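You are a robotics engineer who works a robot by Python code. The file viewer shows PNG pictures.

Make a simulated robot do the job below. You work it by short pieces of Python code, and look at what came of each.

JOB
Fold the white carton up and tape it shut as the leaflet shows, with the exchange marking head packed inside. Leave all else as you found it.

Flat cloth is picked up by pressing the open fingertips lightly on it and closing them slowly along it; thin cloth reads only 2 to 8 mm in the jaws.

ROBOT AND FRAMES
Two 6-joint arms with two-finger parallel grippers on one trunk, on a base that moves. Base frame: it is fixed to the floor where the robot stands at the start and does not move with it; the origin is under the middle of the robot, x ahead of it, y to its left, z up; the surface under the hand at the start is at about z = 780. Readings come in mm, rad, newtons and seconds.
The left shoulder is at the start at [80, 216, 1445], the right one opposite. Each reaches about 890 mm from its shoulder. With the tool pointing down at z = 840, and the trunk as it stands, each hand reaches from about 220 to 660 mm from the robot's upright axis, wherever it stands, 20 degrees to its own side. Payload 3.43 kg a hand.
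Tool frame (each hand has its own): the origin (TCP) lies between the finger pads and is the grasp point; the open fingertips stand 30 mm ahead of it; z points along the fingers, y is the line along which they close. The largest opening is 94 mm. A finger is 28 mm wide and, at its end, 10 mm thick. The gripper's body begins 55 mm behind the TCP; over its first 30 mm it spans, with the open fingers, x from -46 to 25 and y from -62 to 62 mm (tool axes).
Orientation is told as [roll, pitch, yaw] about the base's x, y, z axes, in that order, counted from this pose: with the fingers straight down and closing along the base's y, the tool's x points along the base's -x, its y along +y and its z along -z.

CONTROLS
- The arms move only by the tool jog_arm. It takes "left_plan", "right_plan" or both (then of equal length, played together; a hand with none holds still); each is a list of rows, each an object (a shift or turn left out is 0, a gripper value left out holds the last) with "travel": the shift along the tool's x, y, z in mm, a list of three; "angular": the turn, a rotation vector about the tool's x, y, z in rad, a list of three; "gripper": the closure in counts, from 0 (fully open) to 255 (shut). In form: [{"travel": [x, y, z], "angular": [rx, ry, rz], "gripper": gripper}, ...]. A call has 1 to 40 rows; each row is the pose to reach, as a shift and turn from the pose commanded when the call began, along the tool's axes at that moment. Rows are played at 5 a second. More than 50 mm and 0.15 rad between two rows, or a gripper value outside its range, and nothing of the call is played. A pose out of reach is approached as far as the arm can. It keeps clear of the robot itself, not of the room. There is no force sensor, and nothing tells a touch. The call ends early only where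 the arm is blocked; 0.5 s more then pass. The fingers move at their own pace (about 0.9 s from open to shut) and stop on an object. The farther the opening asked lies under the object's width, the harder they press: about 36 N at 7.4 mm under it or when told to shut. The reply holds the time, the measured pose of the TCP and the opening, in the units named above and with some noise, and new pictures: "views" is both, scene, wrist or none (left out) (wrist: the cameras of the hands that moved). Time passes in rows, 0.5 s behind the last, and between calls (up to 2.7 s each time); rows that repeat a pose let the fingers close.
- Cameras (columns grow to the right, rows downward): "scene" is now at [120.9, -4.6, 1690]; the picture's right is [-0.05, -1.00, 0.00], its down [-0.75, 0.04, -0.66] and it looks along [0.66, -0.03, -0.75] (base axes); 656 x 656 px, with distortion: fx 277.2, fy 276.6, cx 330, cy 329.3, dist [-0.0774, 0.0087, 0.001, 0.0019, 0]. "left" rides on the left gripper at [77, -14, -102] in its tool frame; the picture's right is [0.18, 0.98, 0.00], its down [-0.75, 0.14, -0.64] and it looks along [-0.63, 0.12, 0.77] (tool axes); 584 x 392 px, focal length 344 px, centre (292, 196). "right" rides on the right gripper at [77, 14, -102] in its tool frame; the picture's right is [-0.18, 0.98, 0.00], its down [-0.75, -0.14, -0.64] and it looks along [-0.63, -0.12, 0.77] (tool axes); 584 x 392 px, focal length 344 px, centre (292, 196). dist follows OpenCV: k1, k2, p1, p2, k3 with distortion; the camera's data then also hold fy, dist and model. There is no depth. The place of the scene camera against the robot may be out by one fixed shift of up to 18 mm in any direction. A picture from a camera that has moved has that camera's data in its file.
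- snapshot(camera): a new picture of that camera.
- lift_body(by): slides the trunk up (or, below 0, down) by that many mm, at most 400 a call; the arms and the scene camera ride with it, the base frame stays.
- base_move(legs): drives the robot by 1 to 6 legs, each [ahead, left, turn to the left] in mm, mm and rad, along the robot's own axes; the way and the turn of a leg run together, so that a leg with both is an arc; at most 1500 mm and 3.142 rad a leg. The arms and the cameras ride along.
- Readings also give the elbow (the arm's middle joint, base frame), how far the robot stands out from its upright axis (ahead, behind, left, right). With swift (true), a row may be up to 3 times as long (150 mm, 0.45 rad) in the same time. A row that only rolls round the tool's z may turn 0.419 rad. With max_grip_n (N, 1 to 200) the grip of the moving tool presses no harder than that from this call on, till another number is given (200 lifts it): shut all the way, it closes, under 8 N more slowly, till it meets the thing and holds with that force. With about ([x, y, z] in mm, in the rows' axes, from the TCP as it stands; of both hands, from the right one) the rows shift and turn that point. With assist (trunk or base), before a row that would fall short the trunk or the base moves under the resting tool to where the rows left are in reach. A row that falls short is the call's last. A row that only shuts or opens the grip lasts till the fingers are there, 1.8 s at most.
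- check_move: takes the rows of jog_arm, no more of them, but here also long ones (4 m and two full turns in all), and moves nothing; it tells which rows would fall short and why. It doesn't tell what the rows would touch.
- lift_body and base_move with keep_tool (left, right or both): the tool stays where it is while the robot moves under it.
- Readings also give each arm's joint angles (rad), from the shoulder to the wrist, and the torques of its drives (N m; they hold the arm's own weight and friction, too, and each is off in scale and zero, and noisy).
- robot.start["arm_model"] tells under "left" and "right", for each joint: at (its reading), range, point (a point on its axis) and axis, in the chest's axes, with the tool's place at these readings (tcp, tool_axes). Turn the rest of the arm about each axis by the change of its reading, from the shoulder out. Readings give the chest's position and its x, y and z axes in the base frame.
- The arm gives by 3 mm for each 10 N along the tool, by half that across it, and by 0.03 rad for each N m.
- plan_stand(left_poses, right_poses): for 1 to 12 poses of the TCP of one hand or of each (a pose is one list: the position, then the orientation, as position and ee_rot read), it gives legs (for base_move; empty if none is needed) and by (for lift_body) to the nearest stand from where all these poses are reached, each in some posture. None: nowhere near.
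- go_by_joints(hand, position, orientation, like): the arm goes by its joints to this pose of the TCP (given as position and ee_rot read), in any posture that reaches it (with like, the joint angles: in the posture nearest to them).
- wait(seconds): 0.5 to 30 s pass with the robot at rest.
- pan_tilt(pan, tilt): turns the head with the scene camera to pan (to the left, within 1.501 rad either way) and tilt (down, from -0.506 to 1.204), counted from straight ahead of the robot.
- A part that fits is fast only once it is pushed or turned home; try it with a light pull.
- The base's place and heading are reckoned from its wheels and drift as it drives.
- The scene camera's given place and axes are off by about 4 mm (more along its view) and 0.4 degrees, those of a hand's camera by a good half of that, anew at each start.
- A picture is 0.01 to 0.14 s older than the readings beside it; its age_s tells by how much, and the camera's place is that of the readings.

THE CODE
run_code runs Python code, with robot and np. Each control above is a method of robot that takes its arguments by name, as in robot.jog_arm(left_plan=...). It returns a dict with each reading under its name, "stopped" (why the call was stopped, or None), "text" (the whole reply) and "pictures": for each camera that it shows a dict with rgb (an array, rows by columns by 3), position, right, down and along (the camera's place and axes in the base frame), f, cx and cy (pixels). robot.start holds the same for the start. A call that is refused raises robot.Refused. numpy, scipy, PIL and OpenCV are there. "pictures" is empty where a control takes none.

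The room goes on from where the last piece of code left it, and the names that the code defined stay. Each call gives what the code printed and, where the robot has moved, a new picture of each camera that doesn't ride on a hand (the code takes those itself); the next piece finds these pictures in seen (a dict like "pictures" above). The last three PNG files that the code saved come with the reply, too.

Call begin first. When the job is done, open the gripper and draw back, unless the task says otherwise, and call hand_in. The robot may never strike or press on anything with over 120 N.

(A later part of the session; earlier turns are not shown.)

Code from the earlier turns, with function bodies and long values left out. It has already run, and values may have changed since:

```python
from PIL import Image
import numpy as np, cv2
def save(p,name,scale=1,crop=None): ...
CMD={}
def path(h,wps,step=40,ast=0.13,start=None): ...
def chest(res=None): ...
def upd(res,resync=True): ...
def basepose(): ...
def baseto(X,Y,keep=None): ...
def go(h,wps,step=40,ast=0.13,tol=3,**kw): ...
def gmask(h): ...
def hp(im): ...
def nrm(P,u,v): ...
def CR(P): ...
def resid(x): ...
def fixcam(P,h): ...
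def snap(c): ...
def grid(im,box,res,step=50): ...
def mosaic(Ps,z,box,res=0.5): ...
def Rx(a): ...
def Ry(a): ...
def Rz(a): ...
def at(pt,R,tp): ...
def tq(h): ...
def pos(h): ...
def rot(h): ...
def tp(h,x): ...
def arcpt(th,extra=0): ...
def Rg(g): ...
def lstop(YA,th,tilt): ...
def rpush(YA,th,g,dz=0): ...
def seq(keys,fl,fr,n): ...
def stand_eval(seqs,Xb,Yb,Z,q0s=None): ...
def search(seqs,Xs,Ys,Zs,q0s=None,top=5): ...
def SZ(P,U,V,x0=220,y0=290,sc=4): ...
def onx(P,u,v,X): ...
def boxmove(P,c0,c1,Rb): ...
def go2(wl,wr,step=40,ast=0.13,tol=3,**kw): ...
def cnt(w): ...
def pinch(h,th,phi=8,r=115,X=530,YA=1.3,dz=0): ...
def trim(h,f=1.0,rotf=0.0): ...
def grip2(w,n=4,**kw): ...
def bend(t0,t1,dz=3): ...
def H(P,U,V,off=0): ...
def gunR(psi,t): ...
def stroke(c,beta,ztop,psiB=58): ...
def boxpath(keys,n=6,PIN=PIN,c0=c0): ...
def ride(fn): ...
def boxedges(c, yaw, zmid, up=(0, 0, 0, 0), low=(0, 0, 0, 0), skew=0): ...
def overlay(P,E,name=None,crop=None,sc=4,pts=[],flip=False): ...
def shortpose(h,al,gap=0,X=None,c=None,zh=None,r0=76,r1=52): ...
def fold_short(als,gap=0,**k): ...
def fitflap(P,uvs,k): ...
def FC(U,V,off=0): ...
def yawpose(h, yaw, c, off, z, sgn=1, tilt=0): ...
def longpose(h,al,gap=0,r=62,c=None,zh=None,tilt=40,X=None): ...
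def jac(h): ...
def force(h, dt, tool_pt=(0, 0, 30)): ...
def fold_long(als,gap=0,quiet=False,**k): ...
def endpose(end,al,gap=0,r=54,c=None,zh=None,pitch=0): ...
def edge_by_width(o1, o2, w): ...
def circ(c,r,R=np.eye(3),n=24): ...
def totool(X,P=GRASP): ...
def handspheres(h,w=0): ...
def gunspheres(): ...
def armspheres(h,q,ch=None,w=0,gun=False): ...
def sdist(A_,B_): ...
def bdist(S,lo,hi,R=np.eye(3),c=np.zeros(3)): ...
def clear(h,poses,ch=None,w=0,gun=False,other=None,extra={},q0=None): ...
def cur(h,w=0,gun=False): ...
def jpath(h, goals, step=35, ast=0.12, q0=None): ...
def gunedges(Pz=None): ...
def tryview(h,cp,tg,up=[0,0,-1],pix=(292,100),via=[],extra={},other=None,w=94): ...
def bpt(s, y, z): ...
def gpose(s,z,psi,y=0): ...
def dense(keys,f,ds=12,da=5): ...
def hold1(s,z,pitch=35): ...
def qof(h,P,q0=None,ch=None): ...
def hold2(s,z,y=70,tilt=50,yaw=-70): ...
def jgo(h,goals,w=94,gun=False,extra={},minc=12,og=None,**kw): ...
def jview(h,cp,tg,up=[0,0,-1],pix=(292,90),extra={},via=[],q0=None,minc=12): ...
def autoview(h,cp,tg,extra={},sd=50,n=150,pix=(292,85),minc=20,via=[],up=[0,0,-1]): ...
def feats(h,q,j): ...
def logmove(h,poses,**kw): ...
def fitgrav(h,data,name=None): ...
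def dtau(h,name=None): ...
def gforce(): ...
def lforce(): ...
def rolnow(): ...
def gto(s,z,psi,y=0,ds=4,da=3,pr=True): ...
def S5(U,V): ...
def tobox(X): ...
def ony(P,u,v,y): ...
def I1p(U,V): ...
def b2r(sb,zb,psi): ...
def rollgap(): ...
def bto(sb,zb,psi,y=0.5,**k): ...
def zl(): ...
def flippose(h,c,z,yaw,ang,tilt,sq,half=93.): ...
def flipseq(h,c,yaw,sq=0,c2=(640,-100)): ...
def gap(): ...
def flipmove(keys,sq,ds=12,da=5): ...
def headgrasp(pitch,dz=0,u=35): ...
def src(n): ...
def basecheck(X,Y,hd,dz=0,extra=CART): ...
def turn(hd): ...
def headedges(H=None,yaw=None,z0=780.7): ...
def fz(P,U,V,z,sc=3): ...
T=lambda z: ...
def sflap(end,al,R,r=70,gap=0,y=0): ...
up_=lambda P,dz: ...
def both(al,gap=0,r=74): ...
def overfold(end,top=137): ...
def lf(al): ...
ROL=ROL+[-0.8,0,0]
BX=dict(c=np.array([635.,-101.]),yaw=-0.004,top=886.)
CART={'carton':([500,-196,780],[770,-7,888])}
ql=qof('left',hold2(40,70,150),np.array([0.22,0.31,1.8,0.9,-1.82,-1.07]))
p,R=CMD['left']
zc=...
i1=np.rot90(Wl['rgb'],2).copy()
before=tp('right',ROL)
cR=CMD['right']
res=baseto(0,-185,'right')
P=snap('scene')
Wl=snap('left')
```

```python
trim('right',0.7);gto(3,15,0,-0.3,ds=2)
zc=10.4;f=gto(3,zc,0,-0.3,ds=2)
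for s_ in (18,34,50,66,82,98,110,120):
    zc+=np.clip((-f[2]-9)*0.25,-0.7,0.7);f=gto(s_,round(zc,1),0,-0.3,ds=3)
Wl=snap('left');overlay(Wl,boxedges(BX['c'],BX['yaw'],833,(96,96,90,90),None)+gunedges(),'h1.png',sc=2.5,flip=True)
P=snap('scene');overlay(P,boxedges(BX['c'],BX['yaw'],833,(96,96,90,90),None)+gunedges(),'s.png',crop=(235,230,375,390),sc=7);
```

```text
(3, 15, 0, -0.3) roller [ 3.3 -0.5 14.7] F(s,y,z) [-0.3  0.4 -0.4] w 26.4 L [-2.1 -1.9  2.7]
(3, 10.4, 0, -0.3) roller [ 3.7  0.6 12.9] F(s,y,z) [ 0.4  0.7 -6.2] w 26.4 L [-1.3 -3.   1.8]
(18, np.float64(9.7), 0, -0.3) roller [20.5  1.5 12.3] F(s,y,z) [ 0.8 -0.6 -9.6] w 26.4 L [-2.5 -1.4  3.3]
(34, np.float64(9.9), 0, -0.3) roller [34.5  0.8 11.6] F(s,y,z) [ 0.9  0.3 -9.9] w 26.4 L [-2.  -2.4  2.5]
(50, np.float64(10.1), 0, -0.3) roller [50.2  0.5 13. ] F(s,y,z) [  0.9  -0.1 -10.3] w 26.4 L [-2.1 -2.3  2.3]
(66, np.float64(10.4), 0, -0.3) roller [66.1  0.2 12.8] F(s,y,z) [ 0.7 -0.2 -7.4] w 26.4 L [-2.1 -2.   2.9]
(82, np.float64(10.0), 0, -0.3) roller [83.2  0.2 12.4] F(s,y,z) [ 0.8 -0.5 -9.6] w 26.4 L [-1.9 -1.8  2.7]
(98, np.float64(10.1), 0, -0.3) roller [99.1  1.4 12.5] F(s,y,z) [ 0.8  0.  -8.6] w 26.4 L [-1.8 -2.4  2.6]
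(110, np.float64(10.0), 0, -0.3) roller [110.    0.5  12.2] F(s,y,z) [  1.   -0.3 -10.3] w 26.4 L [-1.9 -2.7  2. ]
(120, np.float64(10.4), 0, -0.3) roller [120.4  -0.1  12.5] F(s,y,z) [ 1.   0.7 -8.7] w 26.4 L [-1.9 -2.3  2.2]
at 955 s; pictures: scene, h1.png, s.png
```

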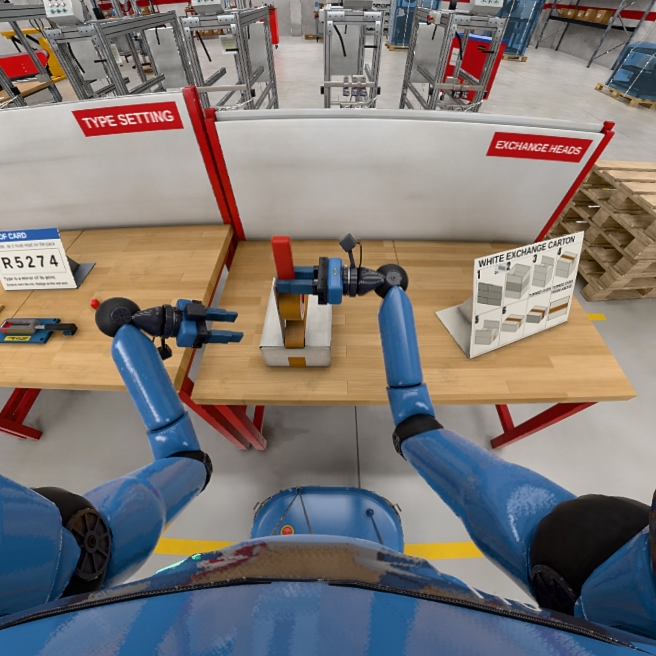

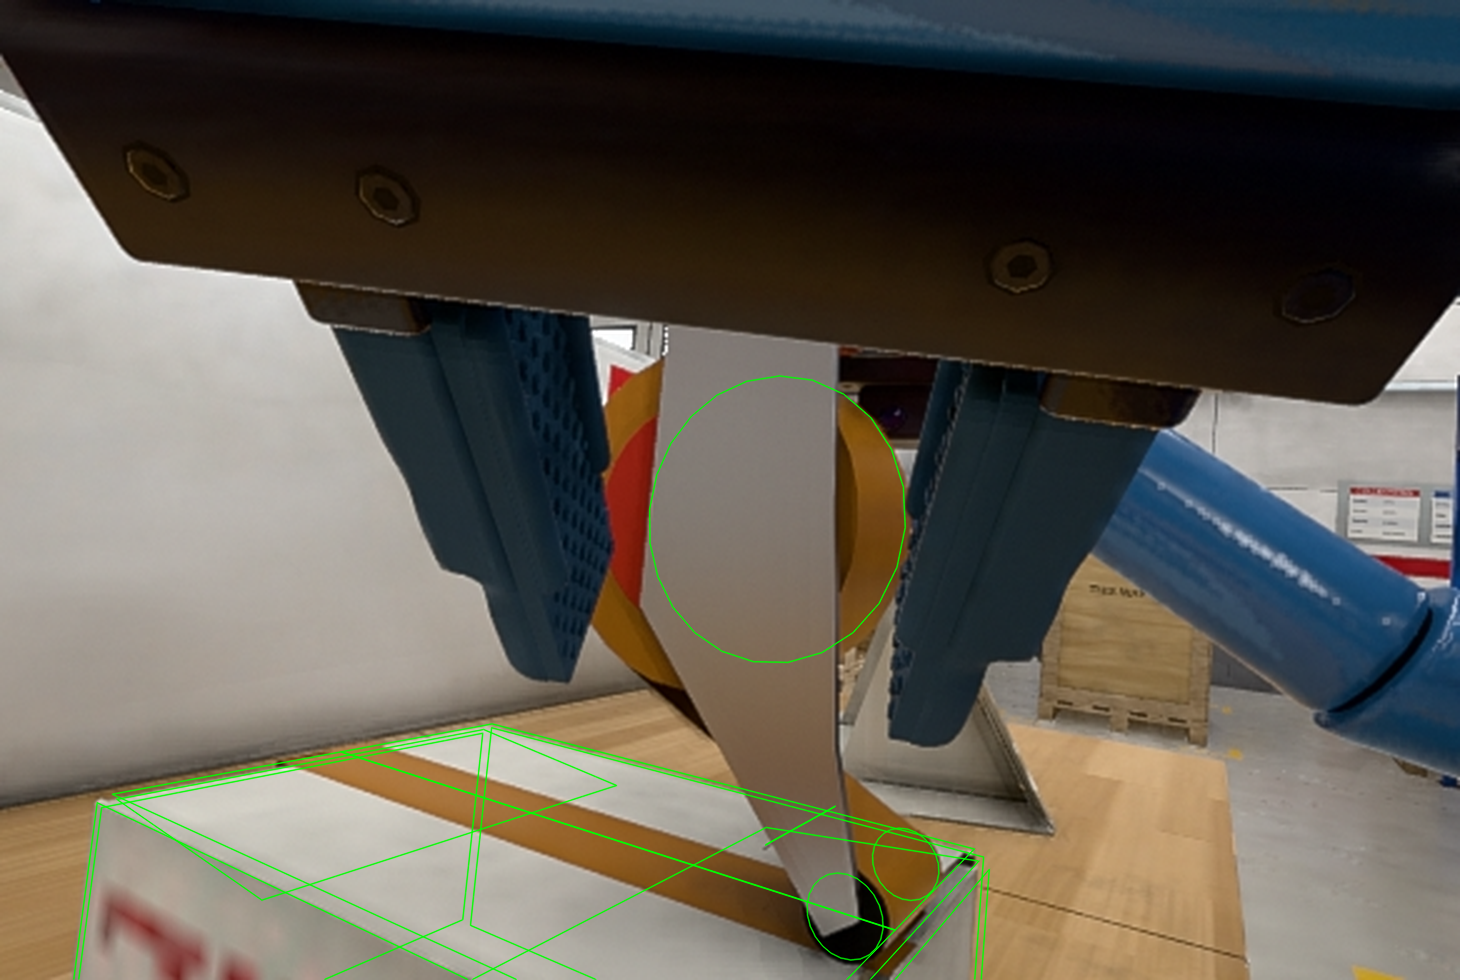

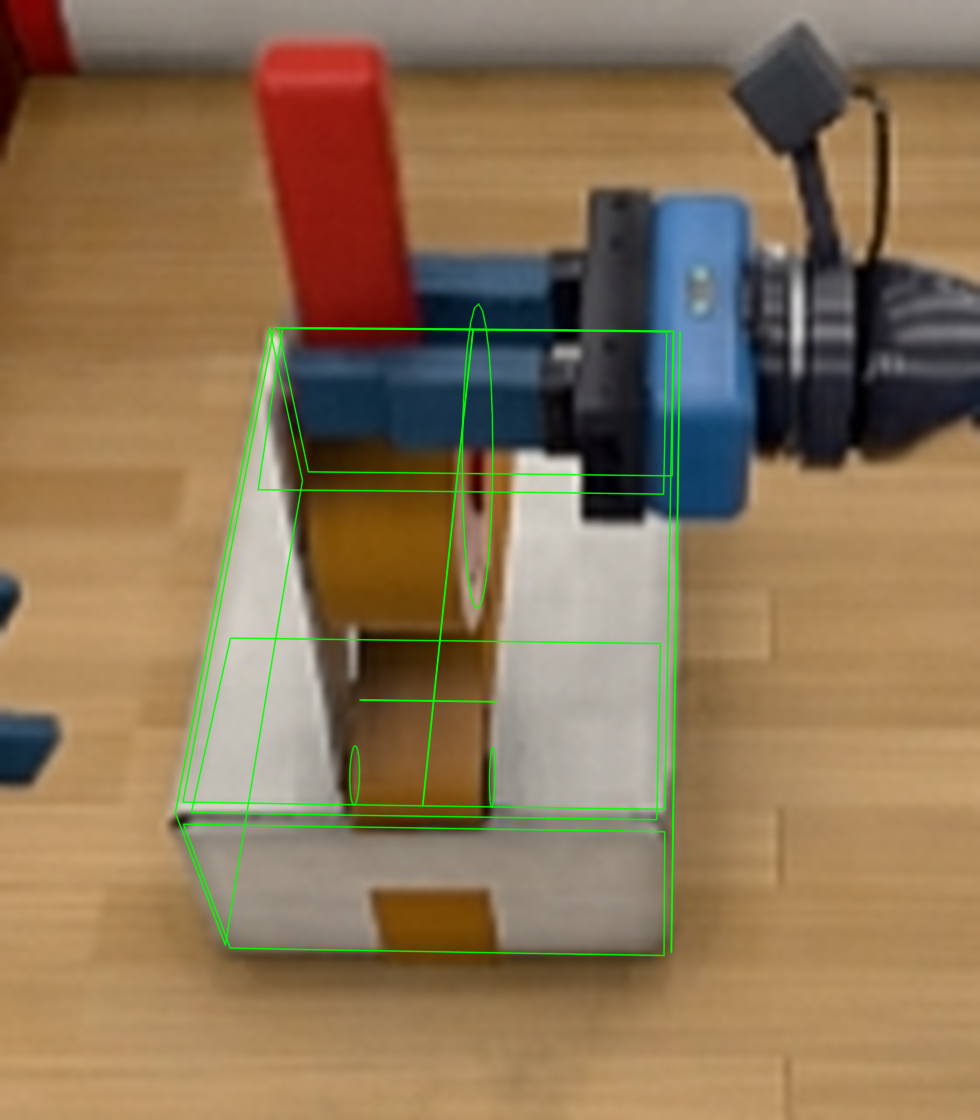

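```python
pp=path('left',[hold2(80,40,110),hold2(80,12,68)],step=15);clear('left',pp,w=50,other=cur('right',26,True),extra=CART)
go('left',[hold2(80,40,110),hold2(80,14,68)],step=15);trim('left',0.6);go('left',[hold2(80,10,68)],quiet=True);tL0=tq('left')
for z in (4,1,-2,-4,-6,-8,-10,-11.5,-13,-14.5):
    go('left',[hold2(80,z,68)],step=5,quiet=True);f=lforce();print(z,np.round(tobox(tp('left',[14,0,30])),1),np.round(f,1))
    if f[2]<-21: break
HZ=z;print(np.round(gforce(),1))
Wl=snap('left');overlay(Wl,gunedges(),'h1.png',sc=2.5,flip=True);
```

```text
left n=10 worst=0.0 margin=0.01 jump=0.05 min|q5|=1.84 {'carton': (12, 9), 'other': (18, 9)}
 left p=[551.06  -19.554 928.4  ] rpy=[ 0.01  -0.874 -1.229] w=49.6 err=[ 0.517 -0.032 -0.608] aerr=[ 0.001 -0.006  0.004] q=[0.223, 0.295, 0.0, 1.838, 0.913, -1.841, -1.066]
4 [80.5 69.3  4.4] [-0.   0.   0.3]
1 [80.8 68.6  3.1] [-0.2  0.2  0.4]
-2 [80.1 68.2 -0.7] [-0.1 -0.5 -2. ]
-4 [80.1 68.3 -0.9] [-0.2 -0.5 -5.1]
-6 [80.  68.4 -1. ] [-0.5 -0.3 -9.3]
-8 [80.  68.6 -1.1] [ -0.1  -0.6 -14. ]
-10 [78.7 68.6 -0.2] [ -1.3   0.5 -17.4]
-11.5 [78.7 68.5 -0.3] [ -0.1  -1.7 -21. ]
[-0.6 -0.9 -6.7]
at 962 s; pictures: scene, h1.png
```

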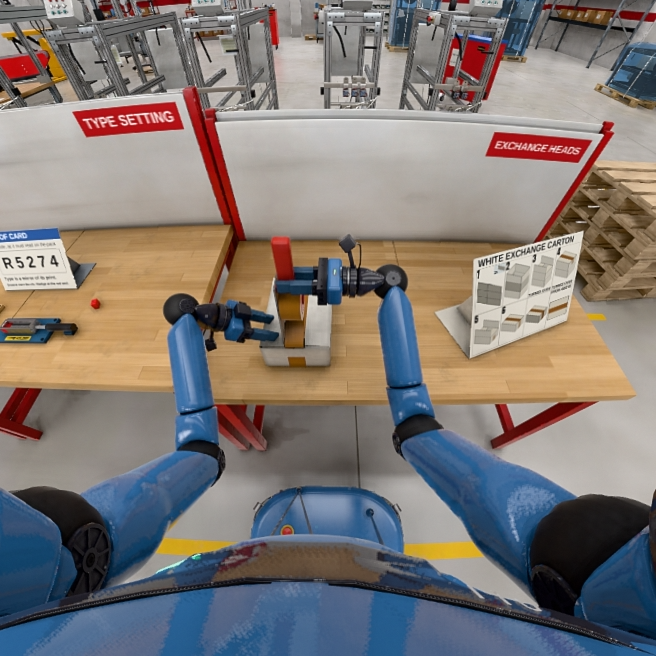

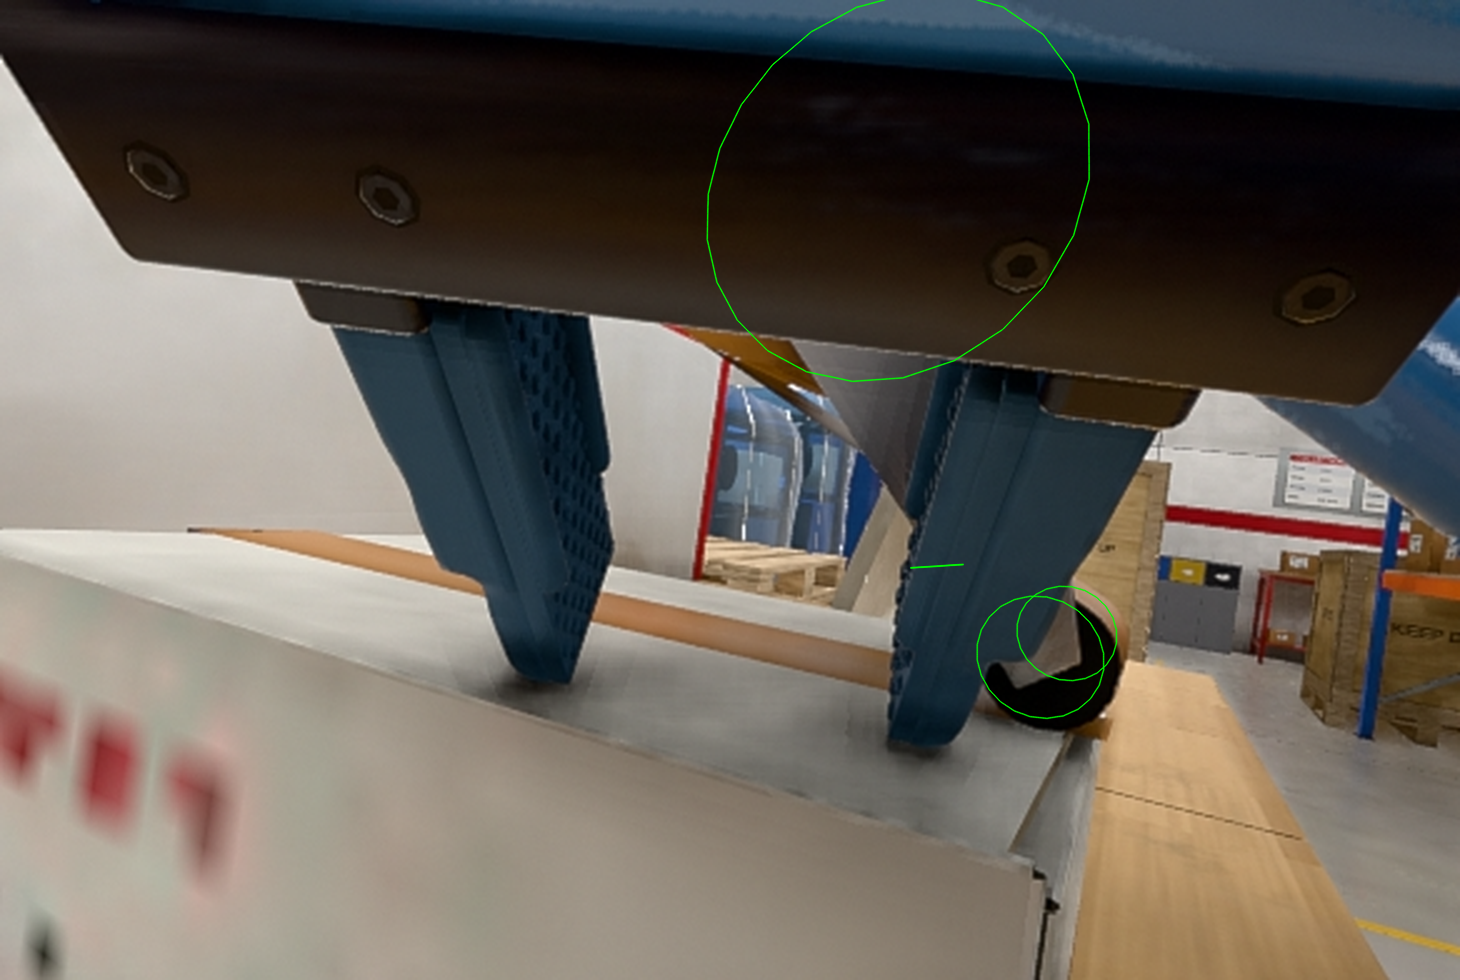

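```python
gto(120,13,0,-0.3,ds=2)
for ps in (20,40,62): f=gto(120,13,ps,-0.3,ds=10,da=3)
gto(120,16,62,-0.3,ds=2);fb=gforce();fb=np.array([-fb[0],fb[1],fb[2]]);print('bias',np.round(fb,1))
ims=[]
for k in ((120,11),(127,11),(134,8.5),(140,2),(143,-8),(143,-14)):
    f=gto(k[0],k[1],62,-0.3,ds=2);print('     net',np.round(f-fb,1))
    if np.linalg.norm(f-fb)>12: break
Wl=snap('left');overlay(Wl,gunedges(),'h1.png',sc=2.5,flip=True);
```

```text
(120, 13, 0, -0.3) roller [120.    0.8  13.1] F(s,y,z) [-0.  -0.7 -0.2] w 26.4 L [ -0.3  -1.  -20.3]
(120, 13, 20, -0.3) roller [119.4   1.9  12.8] F(s,y,z) [ 0.2 -0.8  0.6] w 26.4 L [ -1.3   0.2 -18.9]
(120, 13, 40, -0.3) roller [120.5  -0.1  13.9] F(s,y,z) [ 0.8 -1.6  0.9] w 26.4 L [ -0.6  -0.2 -19.9]
(120, 13, 62, -0.3) roller [120.1   1.   13.3] F(s,y,z) [ 2.  -3.1  1.4] w 26.4 L [ -1.1  -0.1 -19.3]
(120, 16, 62, -0.3) roller [120.6  -0.   15.3] F(s,y,z) [ 2.6 -3.7  1.9] w 26.4 L [ -0.8  -0.6 -19.9]
bias [ 2.6 -3.7  1.9]
(120, 11, 62, -0.3) roller [119.4   0.8  13.1] F(s,y,z) [ 2.5 -4.7  0.7] w 26.4 L [ -0.4  -1.1 -20.3]
     net [-0.1 -1.  -1.2]
(127, 11, 62, -0.3) roller [127.2  -0.3  12.8] F(s,y,z) [ 2.7 -4.1  0.3] w 26.4 L [ -0.7  -0.8 -20. ]
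     net [ 0.1 -0.4 -1.6]
(134, 8.5, 62, -0.3) roller [134.6   0.5  10. ] F(s,y,z) [ 0.4 -3.2 -2.3] w 26.4 L [ -1.   -0.3 -19.3]
     net [-2.2  0.5 -4.3]
(140, 2, 62, -0.3) roller [140.4   0.2   4.5] F(s,y,z) [-1.4 -3.6 -4. ] w 26.4 L [ -0.4  -0.8 -18.9]
     net [-4.1  0.1 -5.9]
(143, -8, 62, -0.3) roller [145.6  -0.3 -10.5] F(s,y,z) [ 1.3 -4.8  2.4] w 26.4 L [ -0.1  -0.5 -19.1]
     net [-1.4 -1.1  0.5]
(143, -14, 62, -0.3) roller [143.    0.  -15.2] F(s,y,z) [ 1.1 -5.4  2. ] w 26.4 L [ -0.2  -0.4 -19.3]
     net [-1.6 -1.7  0.1]
at 977 s; pictures: scene, h1.png
```

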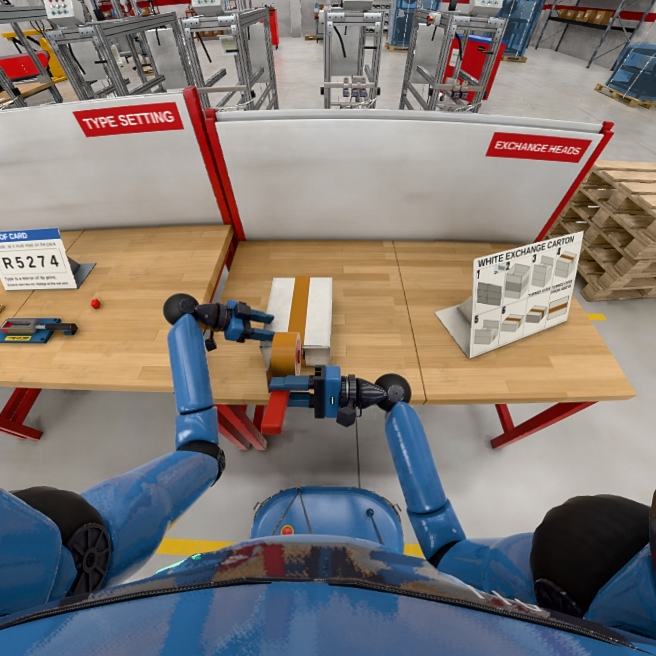

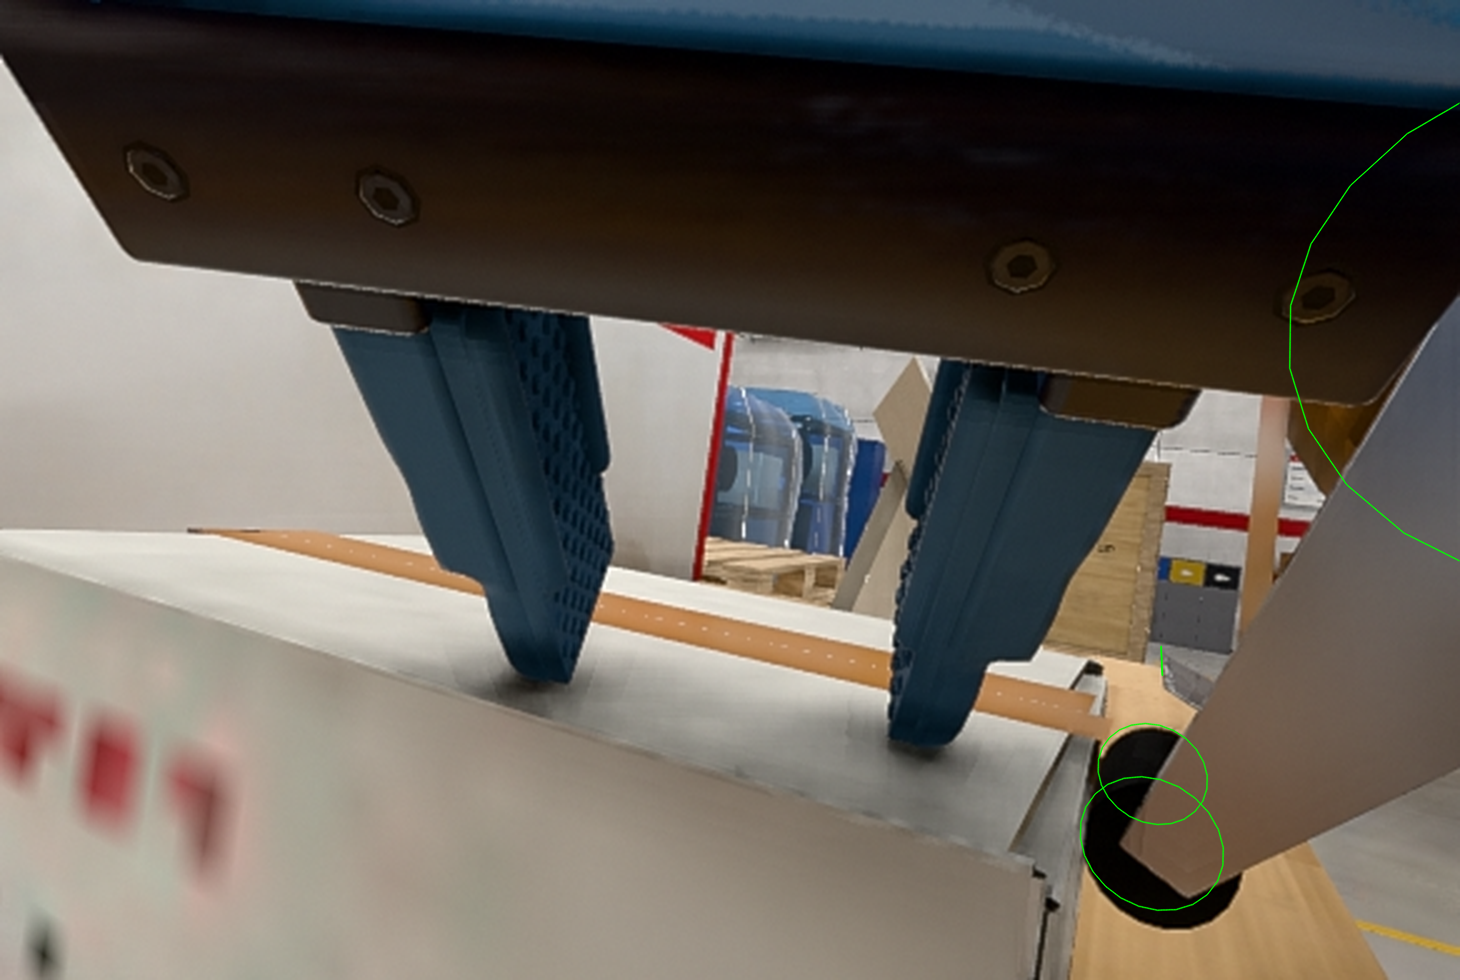

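```python
sc_=143
for i in range(6):
    sc_-=0.8;f=gto(round(sc_,1),-12,62,-0.3,ds=2);n_=f-fb;print('     net',np.round(n_,1))
    if n_[0]<-4: break
ims=[zl()]
for z in (-8,-18,-28,-38,-47,-55):
    f=gto(round(sc_,1),z,62,-0.3,ds=2.5);n_=f-fb;print('     net',np.round(n_,1));sc_+=np.clip((-n_[0]-4.3)*0.3,-0.6,0.6)
    if np.linalg.norm(n_)>10: break
Wl=snap('left');overlay(Wl,gunedges(),'h1.png',sc=2.5,flip=True)
P=snap('scene');overlay(P,boxedges(BX['c'],BX['yaw'],833,None,None),'s.png',crop=(235,260,375,420),sc=7);
```

```text
(142.2, -12, 62, -0.3) roller [144.7   0.4 -13.8] F(s,y,z) [-0.2 -4.1  2.4] w 26.4 L [ -0.4  -0.3 -19.6]
     net [-2.8 -0.4  0.5]
(141.4, -12, 62, -0.3) roller [144.5   0.6 -14.2] F(s,y,z) [-2.2 -3.6  1.1] w 26.4 L [ -0.4  -0.9 -19.8]
     net [-4.9  0.1 -0.8]
(141.4, -8, 62, -0.3) roller [144.3  -0.  -10.7] F(s,y,z) [-0.5 -4.   2.7] w 26.4 L [ -0.3  -0.5 -19.7]
     net [-3.1 -0.3  0.8]
(np.float64(141.0), -18, 62, -0.3) roller [144.6   0.4 -21.4] F(s,y,z) [-1.9 -4.2  1.7] w 26.4 L [ -1.2  -0.5 -19. ]
     net [-4.6 -0.5 -0.2]
(np.float64(141.1), -28, 62, -0.3) roller [143.7   1.3 -29.9] F(s,y,z) [-1.9 -4.5  1.5] w 26.4 L [ -0.8  -0.8 -19.5]
     net [-4.5 -0.8 -0.4]
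(np.float64(141.2), -38, 62, -0.3) roller [144.9   0.9 -40.4] F(s,y,z) [-2.  -4.   1.3] w 26.4 L [ -1.   -0.1 -19.2]
     net [-4.6 -0.3 -0.6]
(np.float64(141.3), -47, 62, -0.3) roller [144.5   0.5 -50.7] F(s,y,z) [ 0.4 -6.3  2.1] w 26.4 L [ -0.5  -0.2 -19.2]
     net [-2.3 -2.6  0.2]
(np.float64(140.7), -55, 62, -0.3) roller [144.2   0.7 -58. ] F(s,y,z) [-1.5 -5.6  1.9] w 26.4 L [ -0.8  -1.  -19.6]
     net [-4.1 -1.9 -0. ]
at 985 s; pictures: scene, h1.png, s.png
```

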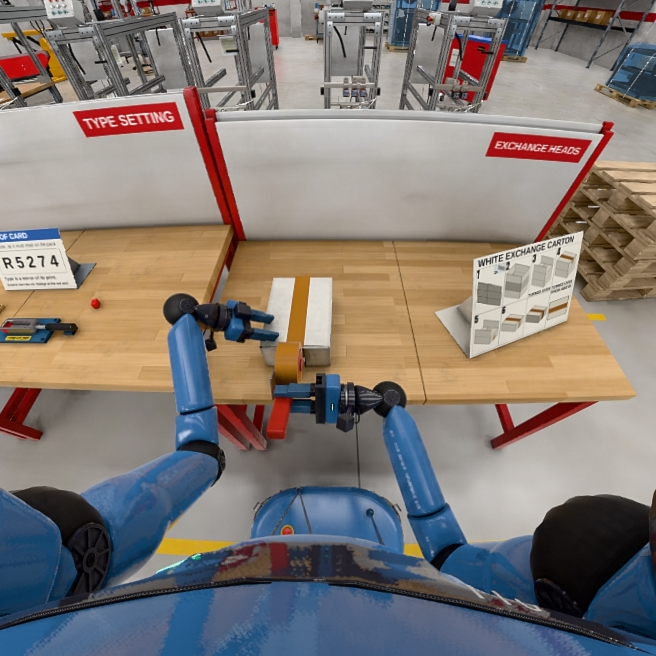

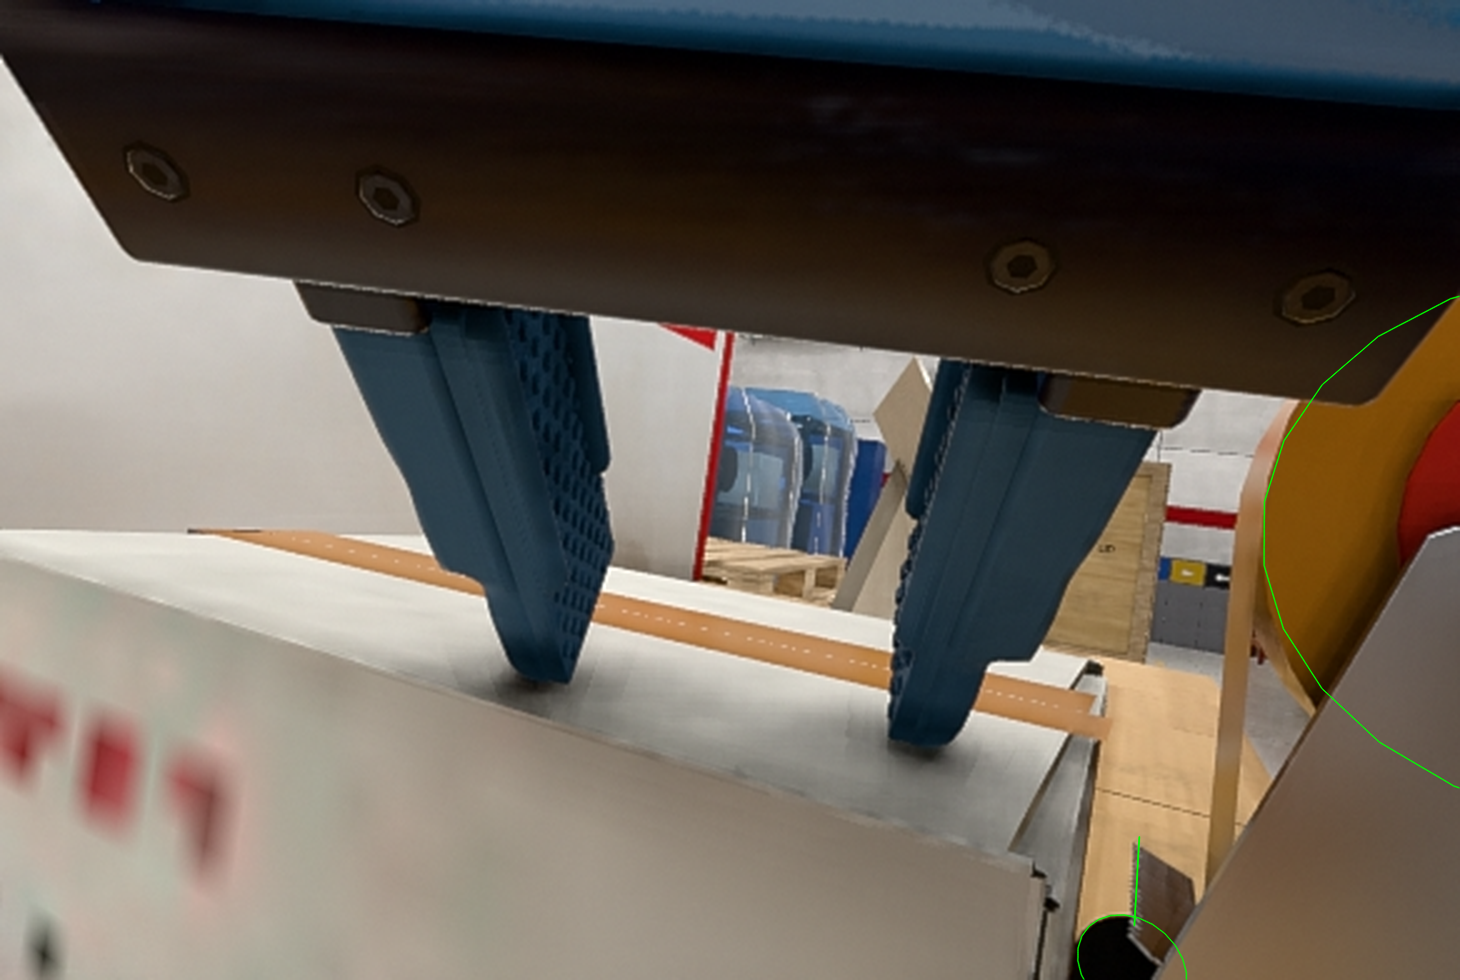

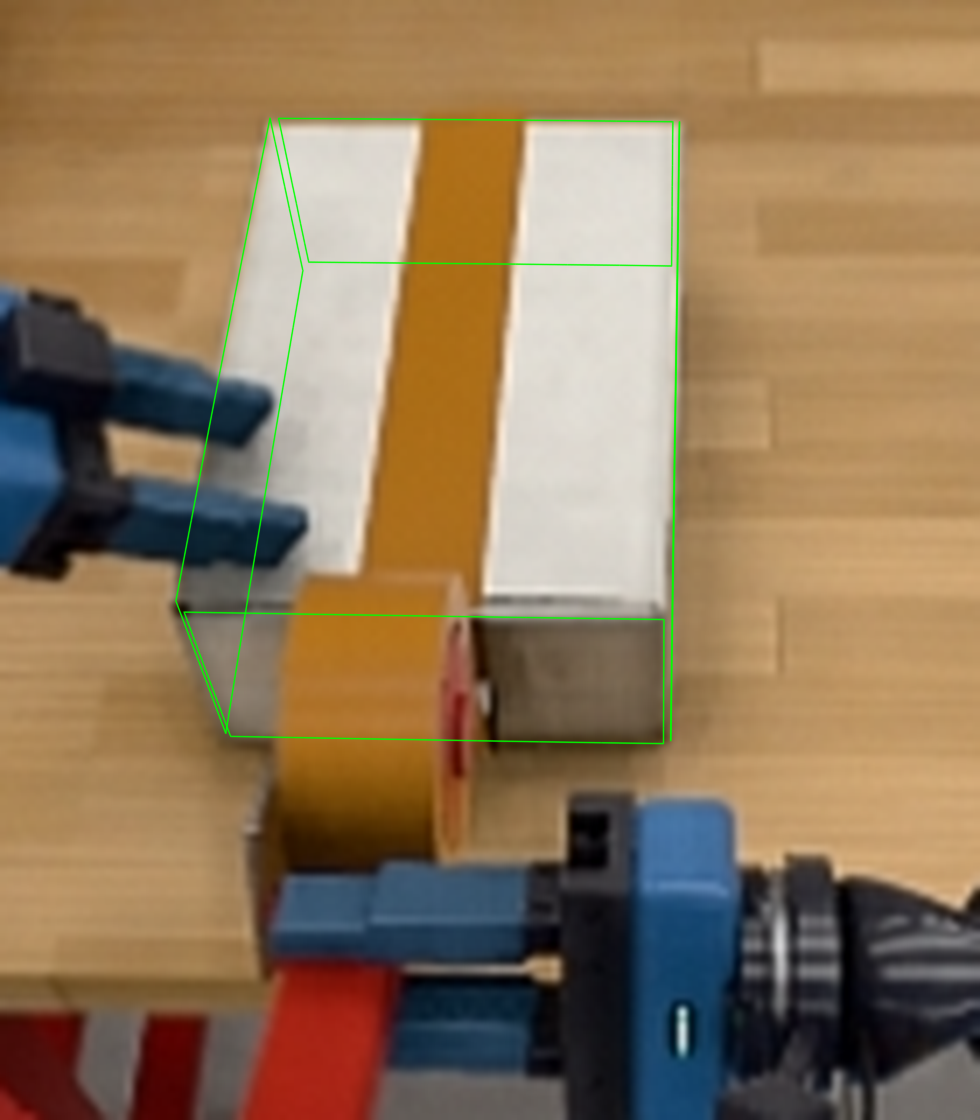

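```python
ims=[zl()]
bto(143,-26,48,0);ims.append(zl())
f0=bto(138,-26,38,0);ims.append(zl())
for sb in (136,134.5,133,131.5,130,129,128):
    f=bto(sb,-26,38,0);n_=f-f0;print('     net',np.round(n_,1))
    if n_[0]<-3: break
ims.append(zl());save(np.hstack(ims),'h2.png')
Wl=snap('left');overlay(Wl,gunedges(),'h1.png',sc=2.5,flip=True);
```

```text
(np.float64(151.2), np.float64(-53.2), 48, 0) roller [150.4   1.  -54.3] F(s,y,z) [ 1.9 -4.1  1.9] w 26.3 L [ -0.3  -0.5 -19.8]
     blade [142.3   0.2 -27.1] roll gap 34.7
(np.float64(150.8), np.float64(-51.4), 38, 0) roller [151.7   0.7 -50.8] F(s,y,z) [ 0.5 -2.5  1.1] w 26.3 L [ -0.1  -0.8 -20.3]
     blade [139.    0.  -25.4] roll gap 29.9
(np.float64(148.8), np.float64(-51.4), 38, 0) roller [150.2  -0.1 -51.7] F(s,y,z) [ 0.4 -1.9  0.9] w 26.3 L [ -0.5  -0.5 -19.8]
     blade [137.5  -0.8 -26.3] roll gap 28.4
     net [-0.1  0.6 -0.2]
(np.float64(147.3), np.float64(-51.4), 38, 0) roller [147.4   0.7 -50.7] F(s,y,z) [-0.3 -0.7  0.2] w 26.2 L [ -0.3  -0.5 -19.9]
     blade [134.7  -0.  -25.3] roll gap 28.0
     net [-0.8  1.9 -0.9]
(np.float64(145.8), np.float64(-51.4), 38, 0) roller [145.7   1.  -50.5] F(s,y,z) [ 0.8 -2.1  1.5] w 26.2 L [ -0.8  -0.2 -19.4]
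     blade [133.    0.3 -25.1] roll gap 27.4
     net [0.2 0.4 0.4]
(np.float64(144.3), np.float64(-51.4), 38, 0) roller [145.9   1.6 -51.4] F(s,y,z) [-0.1 -2.   1. ] w 26.2 L [ -0.4  -0.1 -19.6]
     blade [133.1   0.9 -26. ] roll gap 26.6
     net [-0.6  0.5 -0.1]
(np.float64(142.8), np.float64(-51.4), 38, 0) roller [145.9   0.2 -53.3] F(s,y,z) [-2.1 -1.9 -0.1] w 26.2 L [ -0.8  -0.6 -19.3]
     blade [132.9  -0.3 -28.1] roll gap 24.5
     net [-2.6  0.6 -1.2]
(np.float64(141.8), np.float64(-51.4), 38, 0) roller [146.3   0.3 -52.4] F(s,y,z) [-3.3 -1.7 -0.8] w 26.2 L [ -0.4  -0.9 -19.4]
     blade [133.3  -0.2 -27.2] roll gap 25.5
     net [-3.8  0.8 -1.9]
at 993 s; pictures: scene, h2.png, h1.png
```

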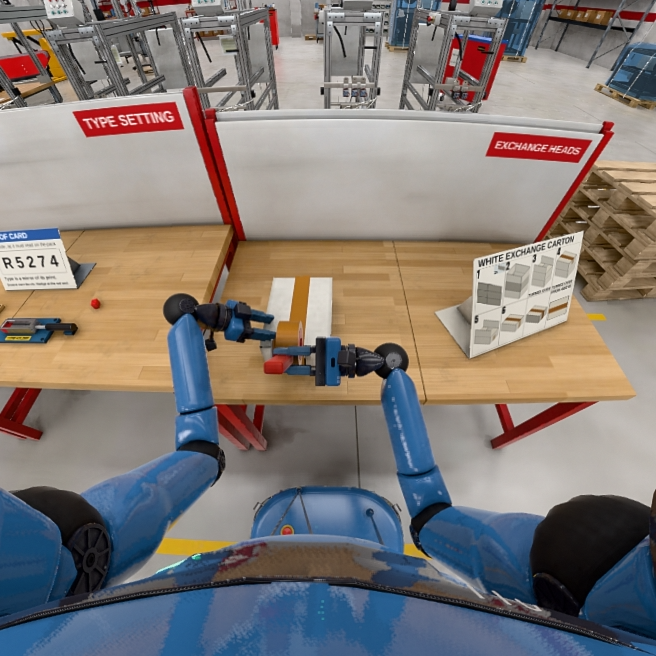

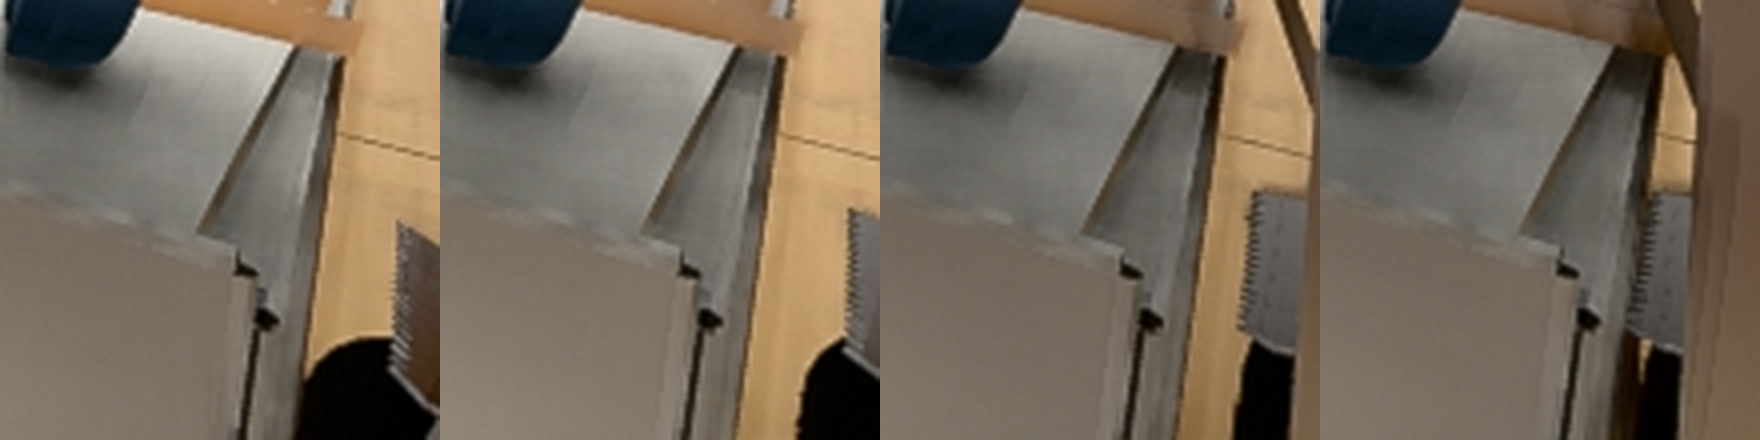

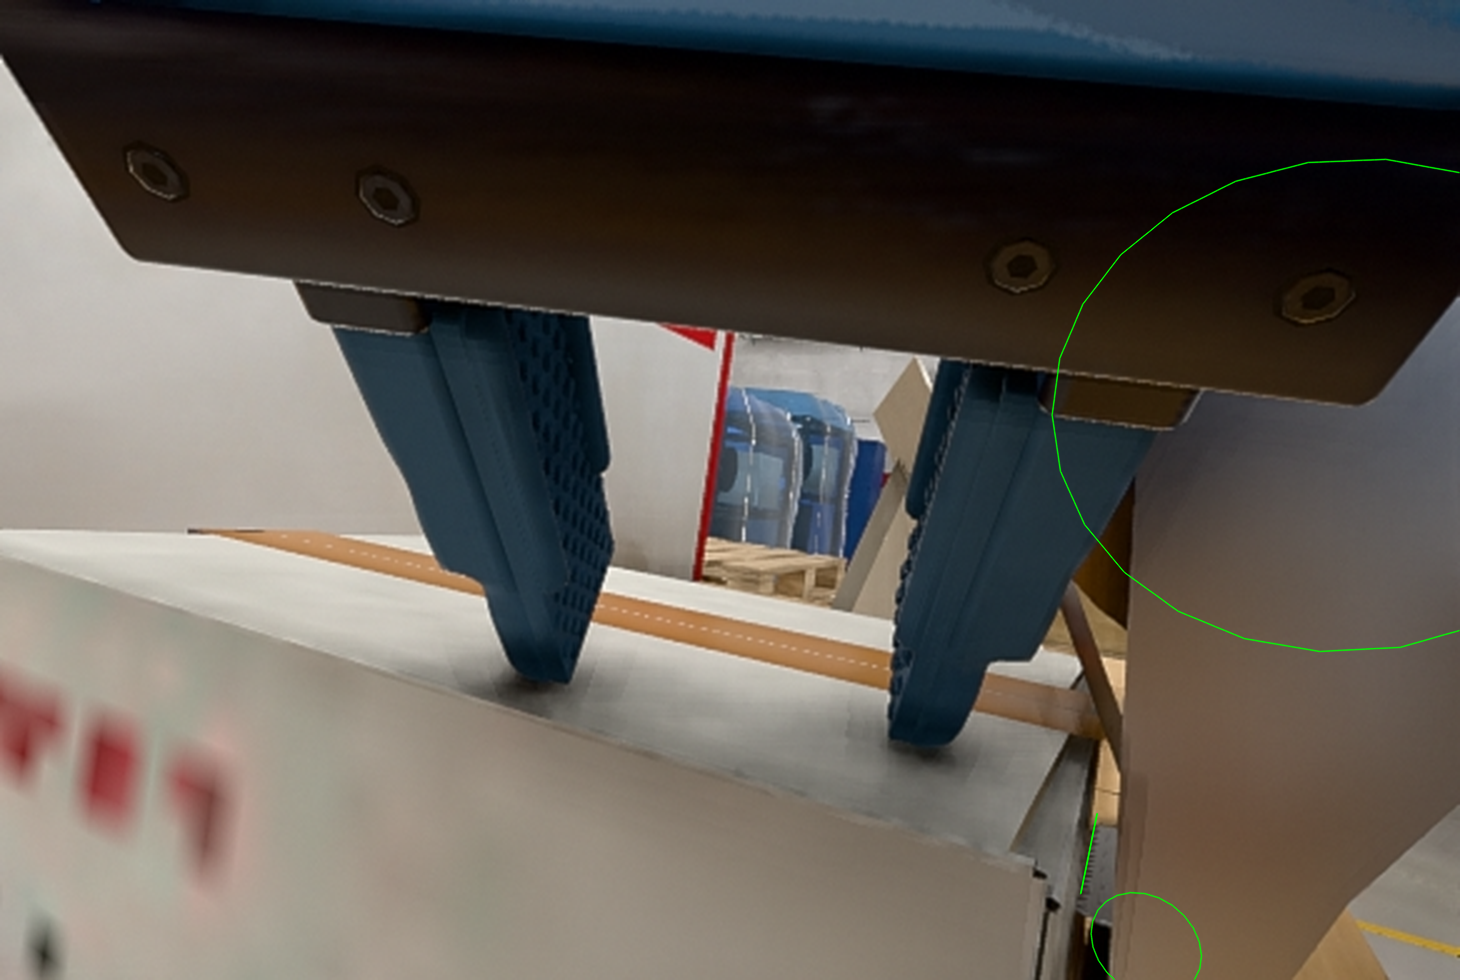

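```python
upd(robot.wait(seconds=0.5)) if False else None
for sb in (135,141,148): bto(sb,-26,38,0)
i1=zl()
go('left',[hold2(80,-3,68),hold2(80,12,70),hold2(85,25,110)],step=8,quiet=True)
V5=autoview('left',[470,130,900],[490,-100,838],extra=CART,sd=30,n=200,pix=(292,85),minc=15)
save(np.rot90(V5['rgb'],2).copy(),'h1.png',3)
```

```text
(np.float64(147.8), np.float64(-51.4), 38, 0) roller [147.8   1.  -51.1] F(s,y,z) [ 0.8 -2.8  1.5] w 26.2 L [  0.2  -0.8 -20.5]
     blade [135.1   0.3 -25.7] roll gap 27.8
(np.float64(153.8), np.float64(-51.4), 38, 0) roller [154.1   1.1 -51.3] F(s,y,z) [ 0.6 -2.4  1.4] w 26.2 L [ -0.3  -0.9 -20.2]
     blade [141.5   0.4 -25.9] roll gap 30.8
(np.float64(160.8), np.float64(-51.4), 38, 0) roller [160.2  -0.1 -51.2] F(s,y,z) [ 0.7 -2.1  1.3] w 26.2 L [ -0.7  -0.7 -19.9]
     blade [147.6  -0.6 -25.7] roll gap 34.3
camera at [416.95  137.837 907.027]
at 1000 s; pictures: scene, h1.png
```

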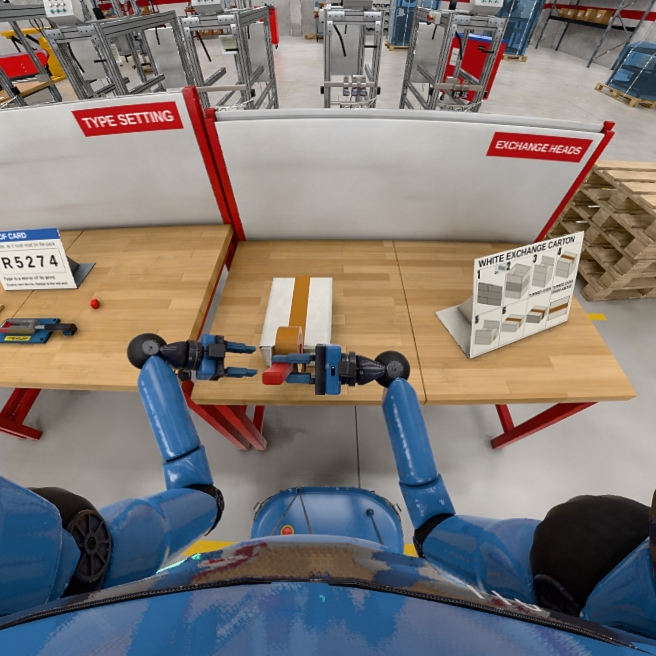

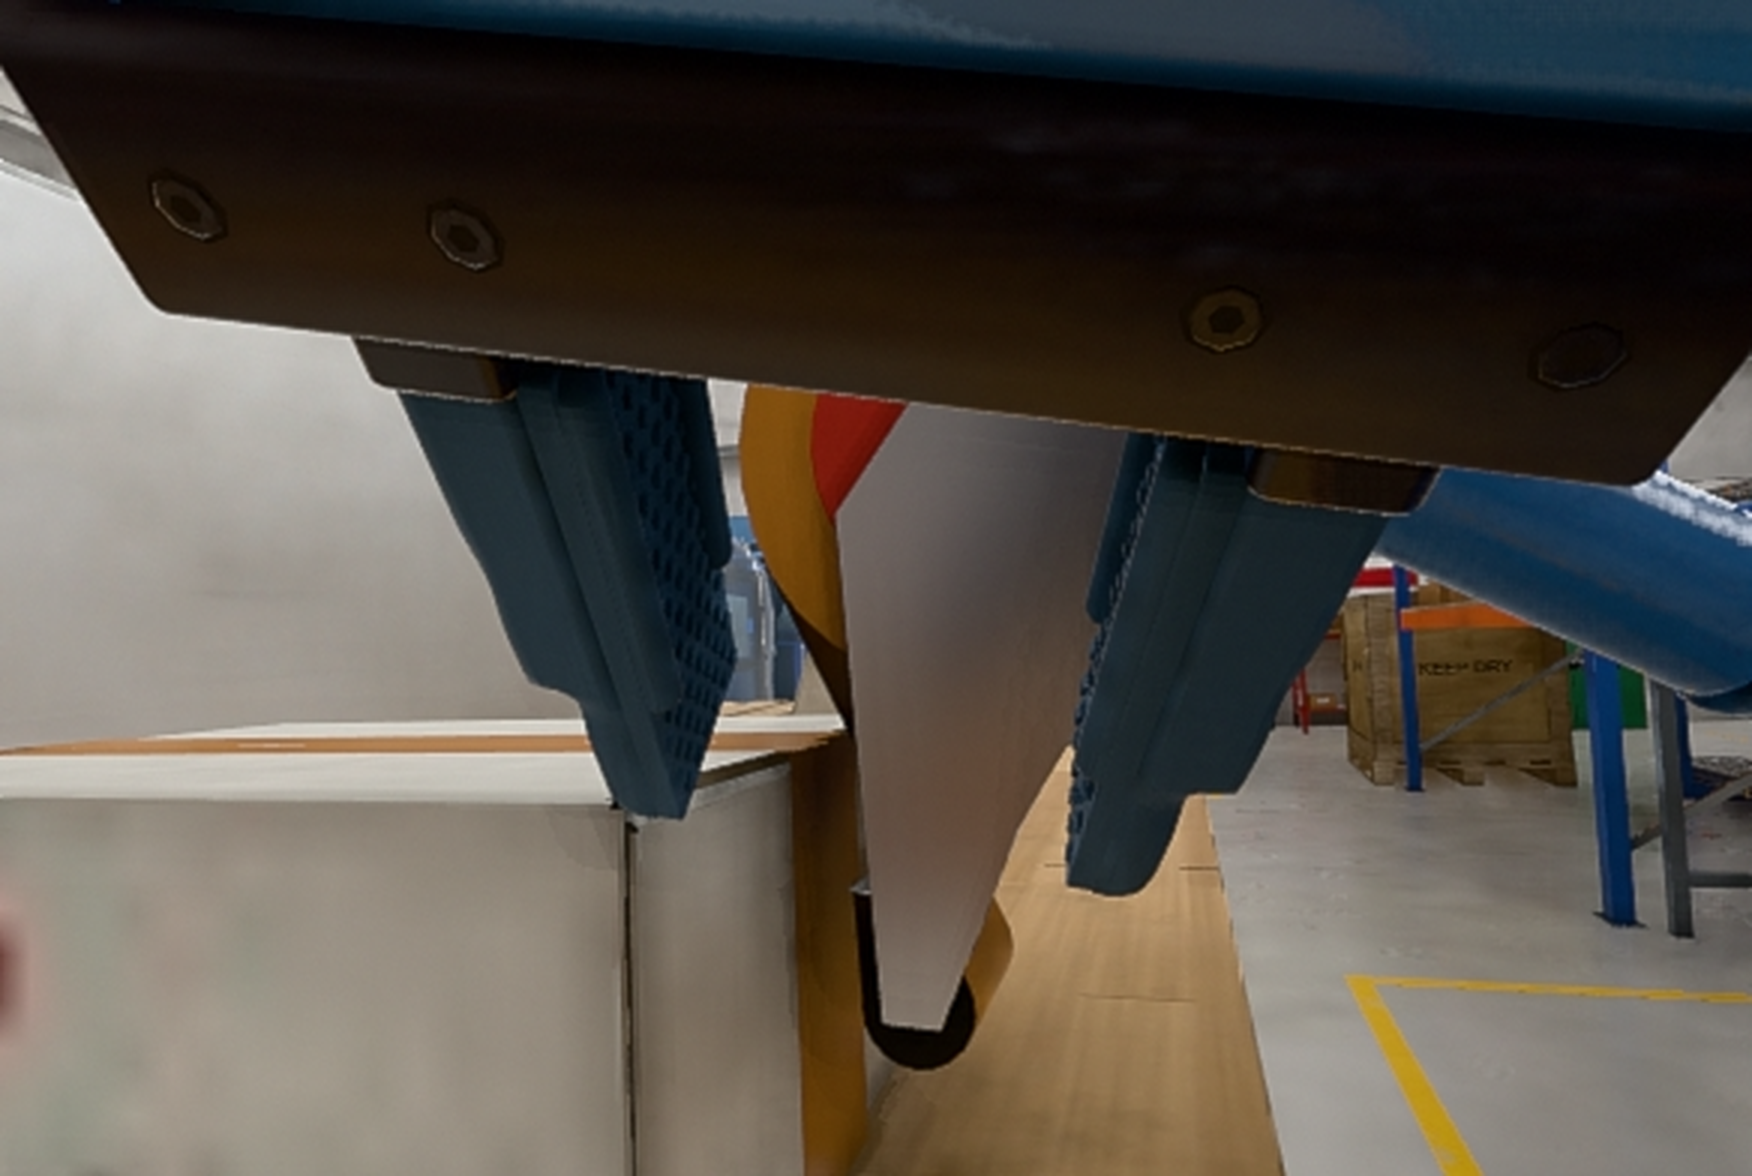

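```python
ims=[]
for sb in (160,185):
    bto(sb,-26,38,0);ims.append(np.array(Image.fromarray(np.rot90(snap('left')['rgb'],2)).crop((200,200,440,392)).resize((960,768),Image.LANCZOS)))
save(np.hstack(ims),'h1.png')
```

```text
(np.float64(172.8), np.float64(-51.4), 38, 0) roller [171.2  -0.1 -52.1] F(s,y,z) [ 0.5 -2.2  1.3] w 26.2 L [ 0.2 -3.7 -2.9]
     blade [158.5  -0.7 -26.7] roll gap 40.1
(np.float64(197.8), np.float64(-51.4), 38, 0) roller [197.8  -0.3 -52. ] F(s,y,z) [ 0.8 -2.8  2. ] w 26.2 L [ 0.4 -3.1 -2.8]
     blade [185.   -0.9 -26.6] roll gap 59.3
at 1003 s; pictures: scene, h1.png
```

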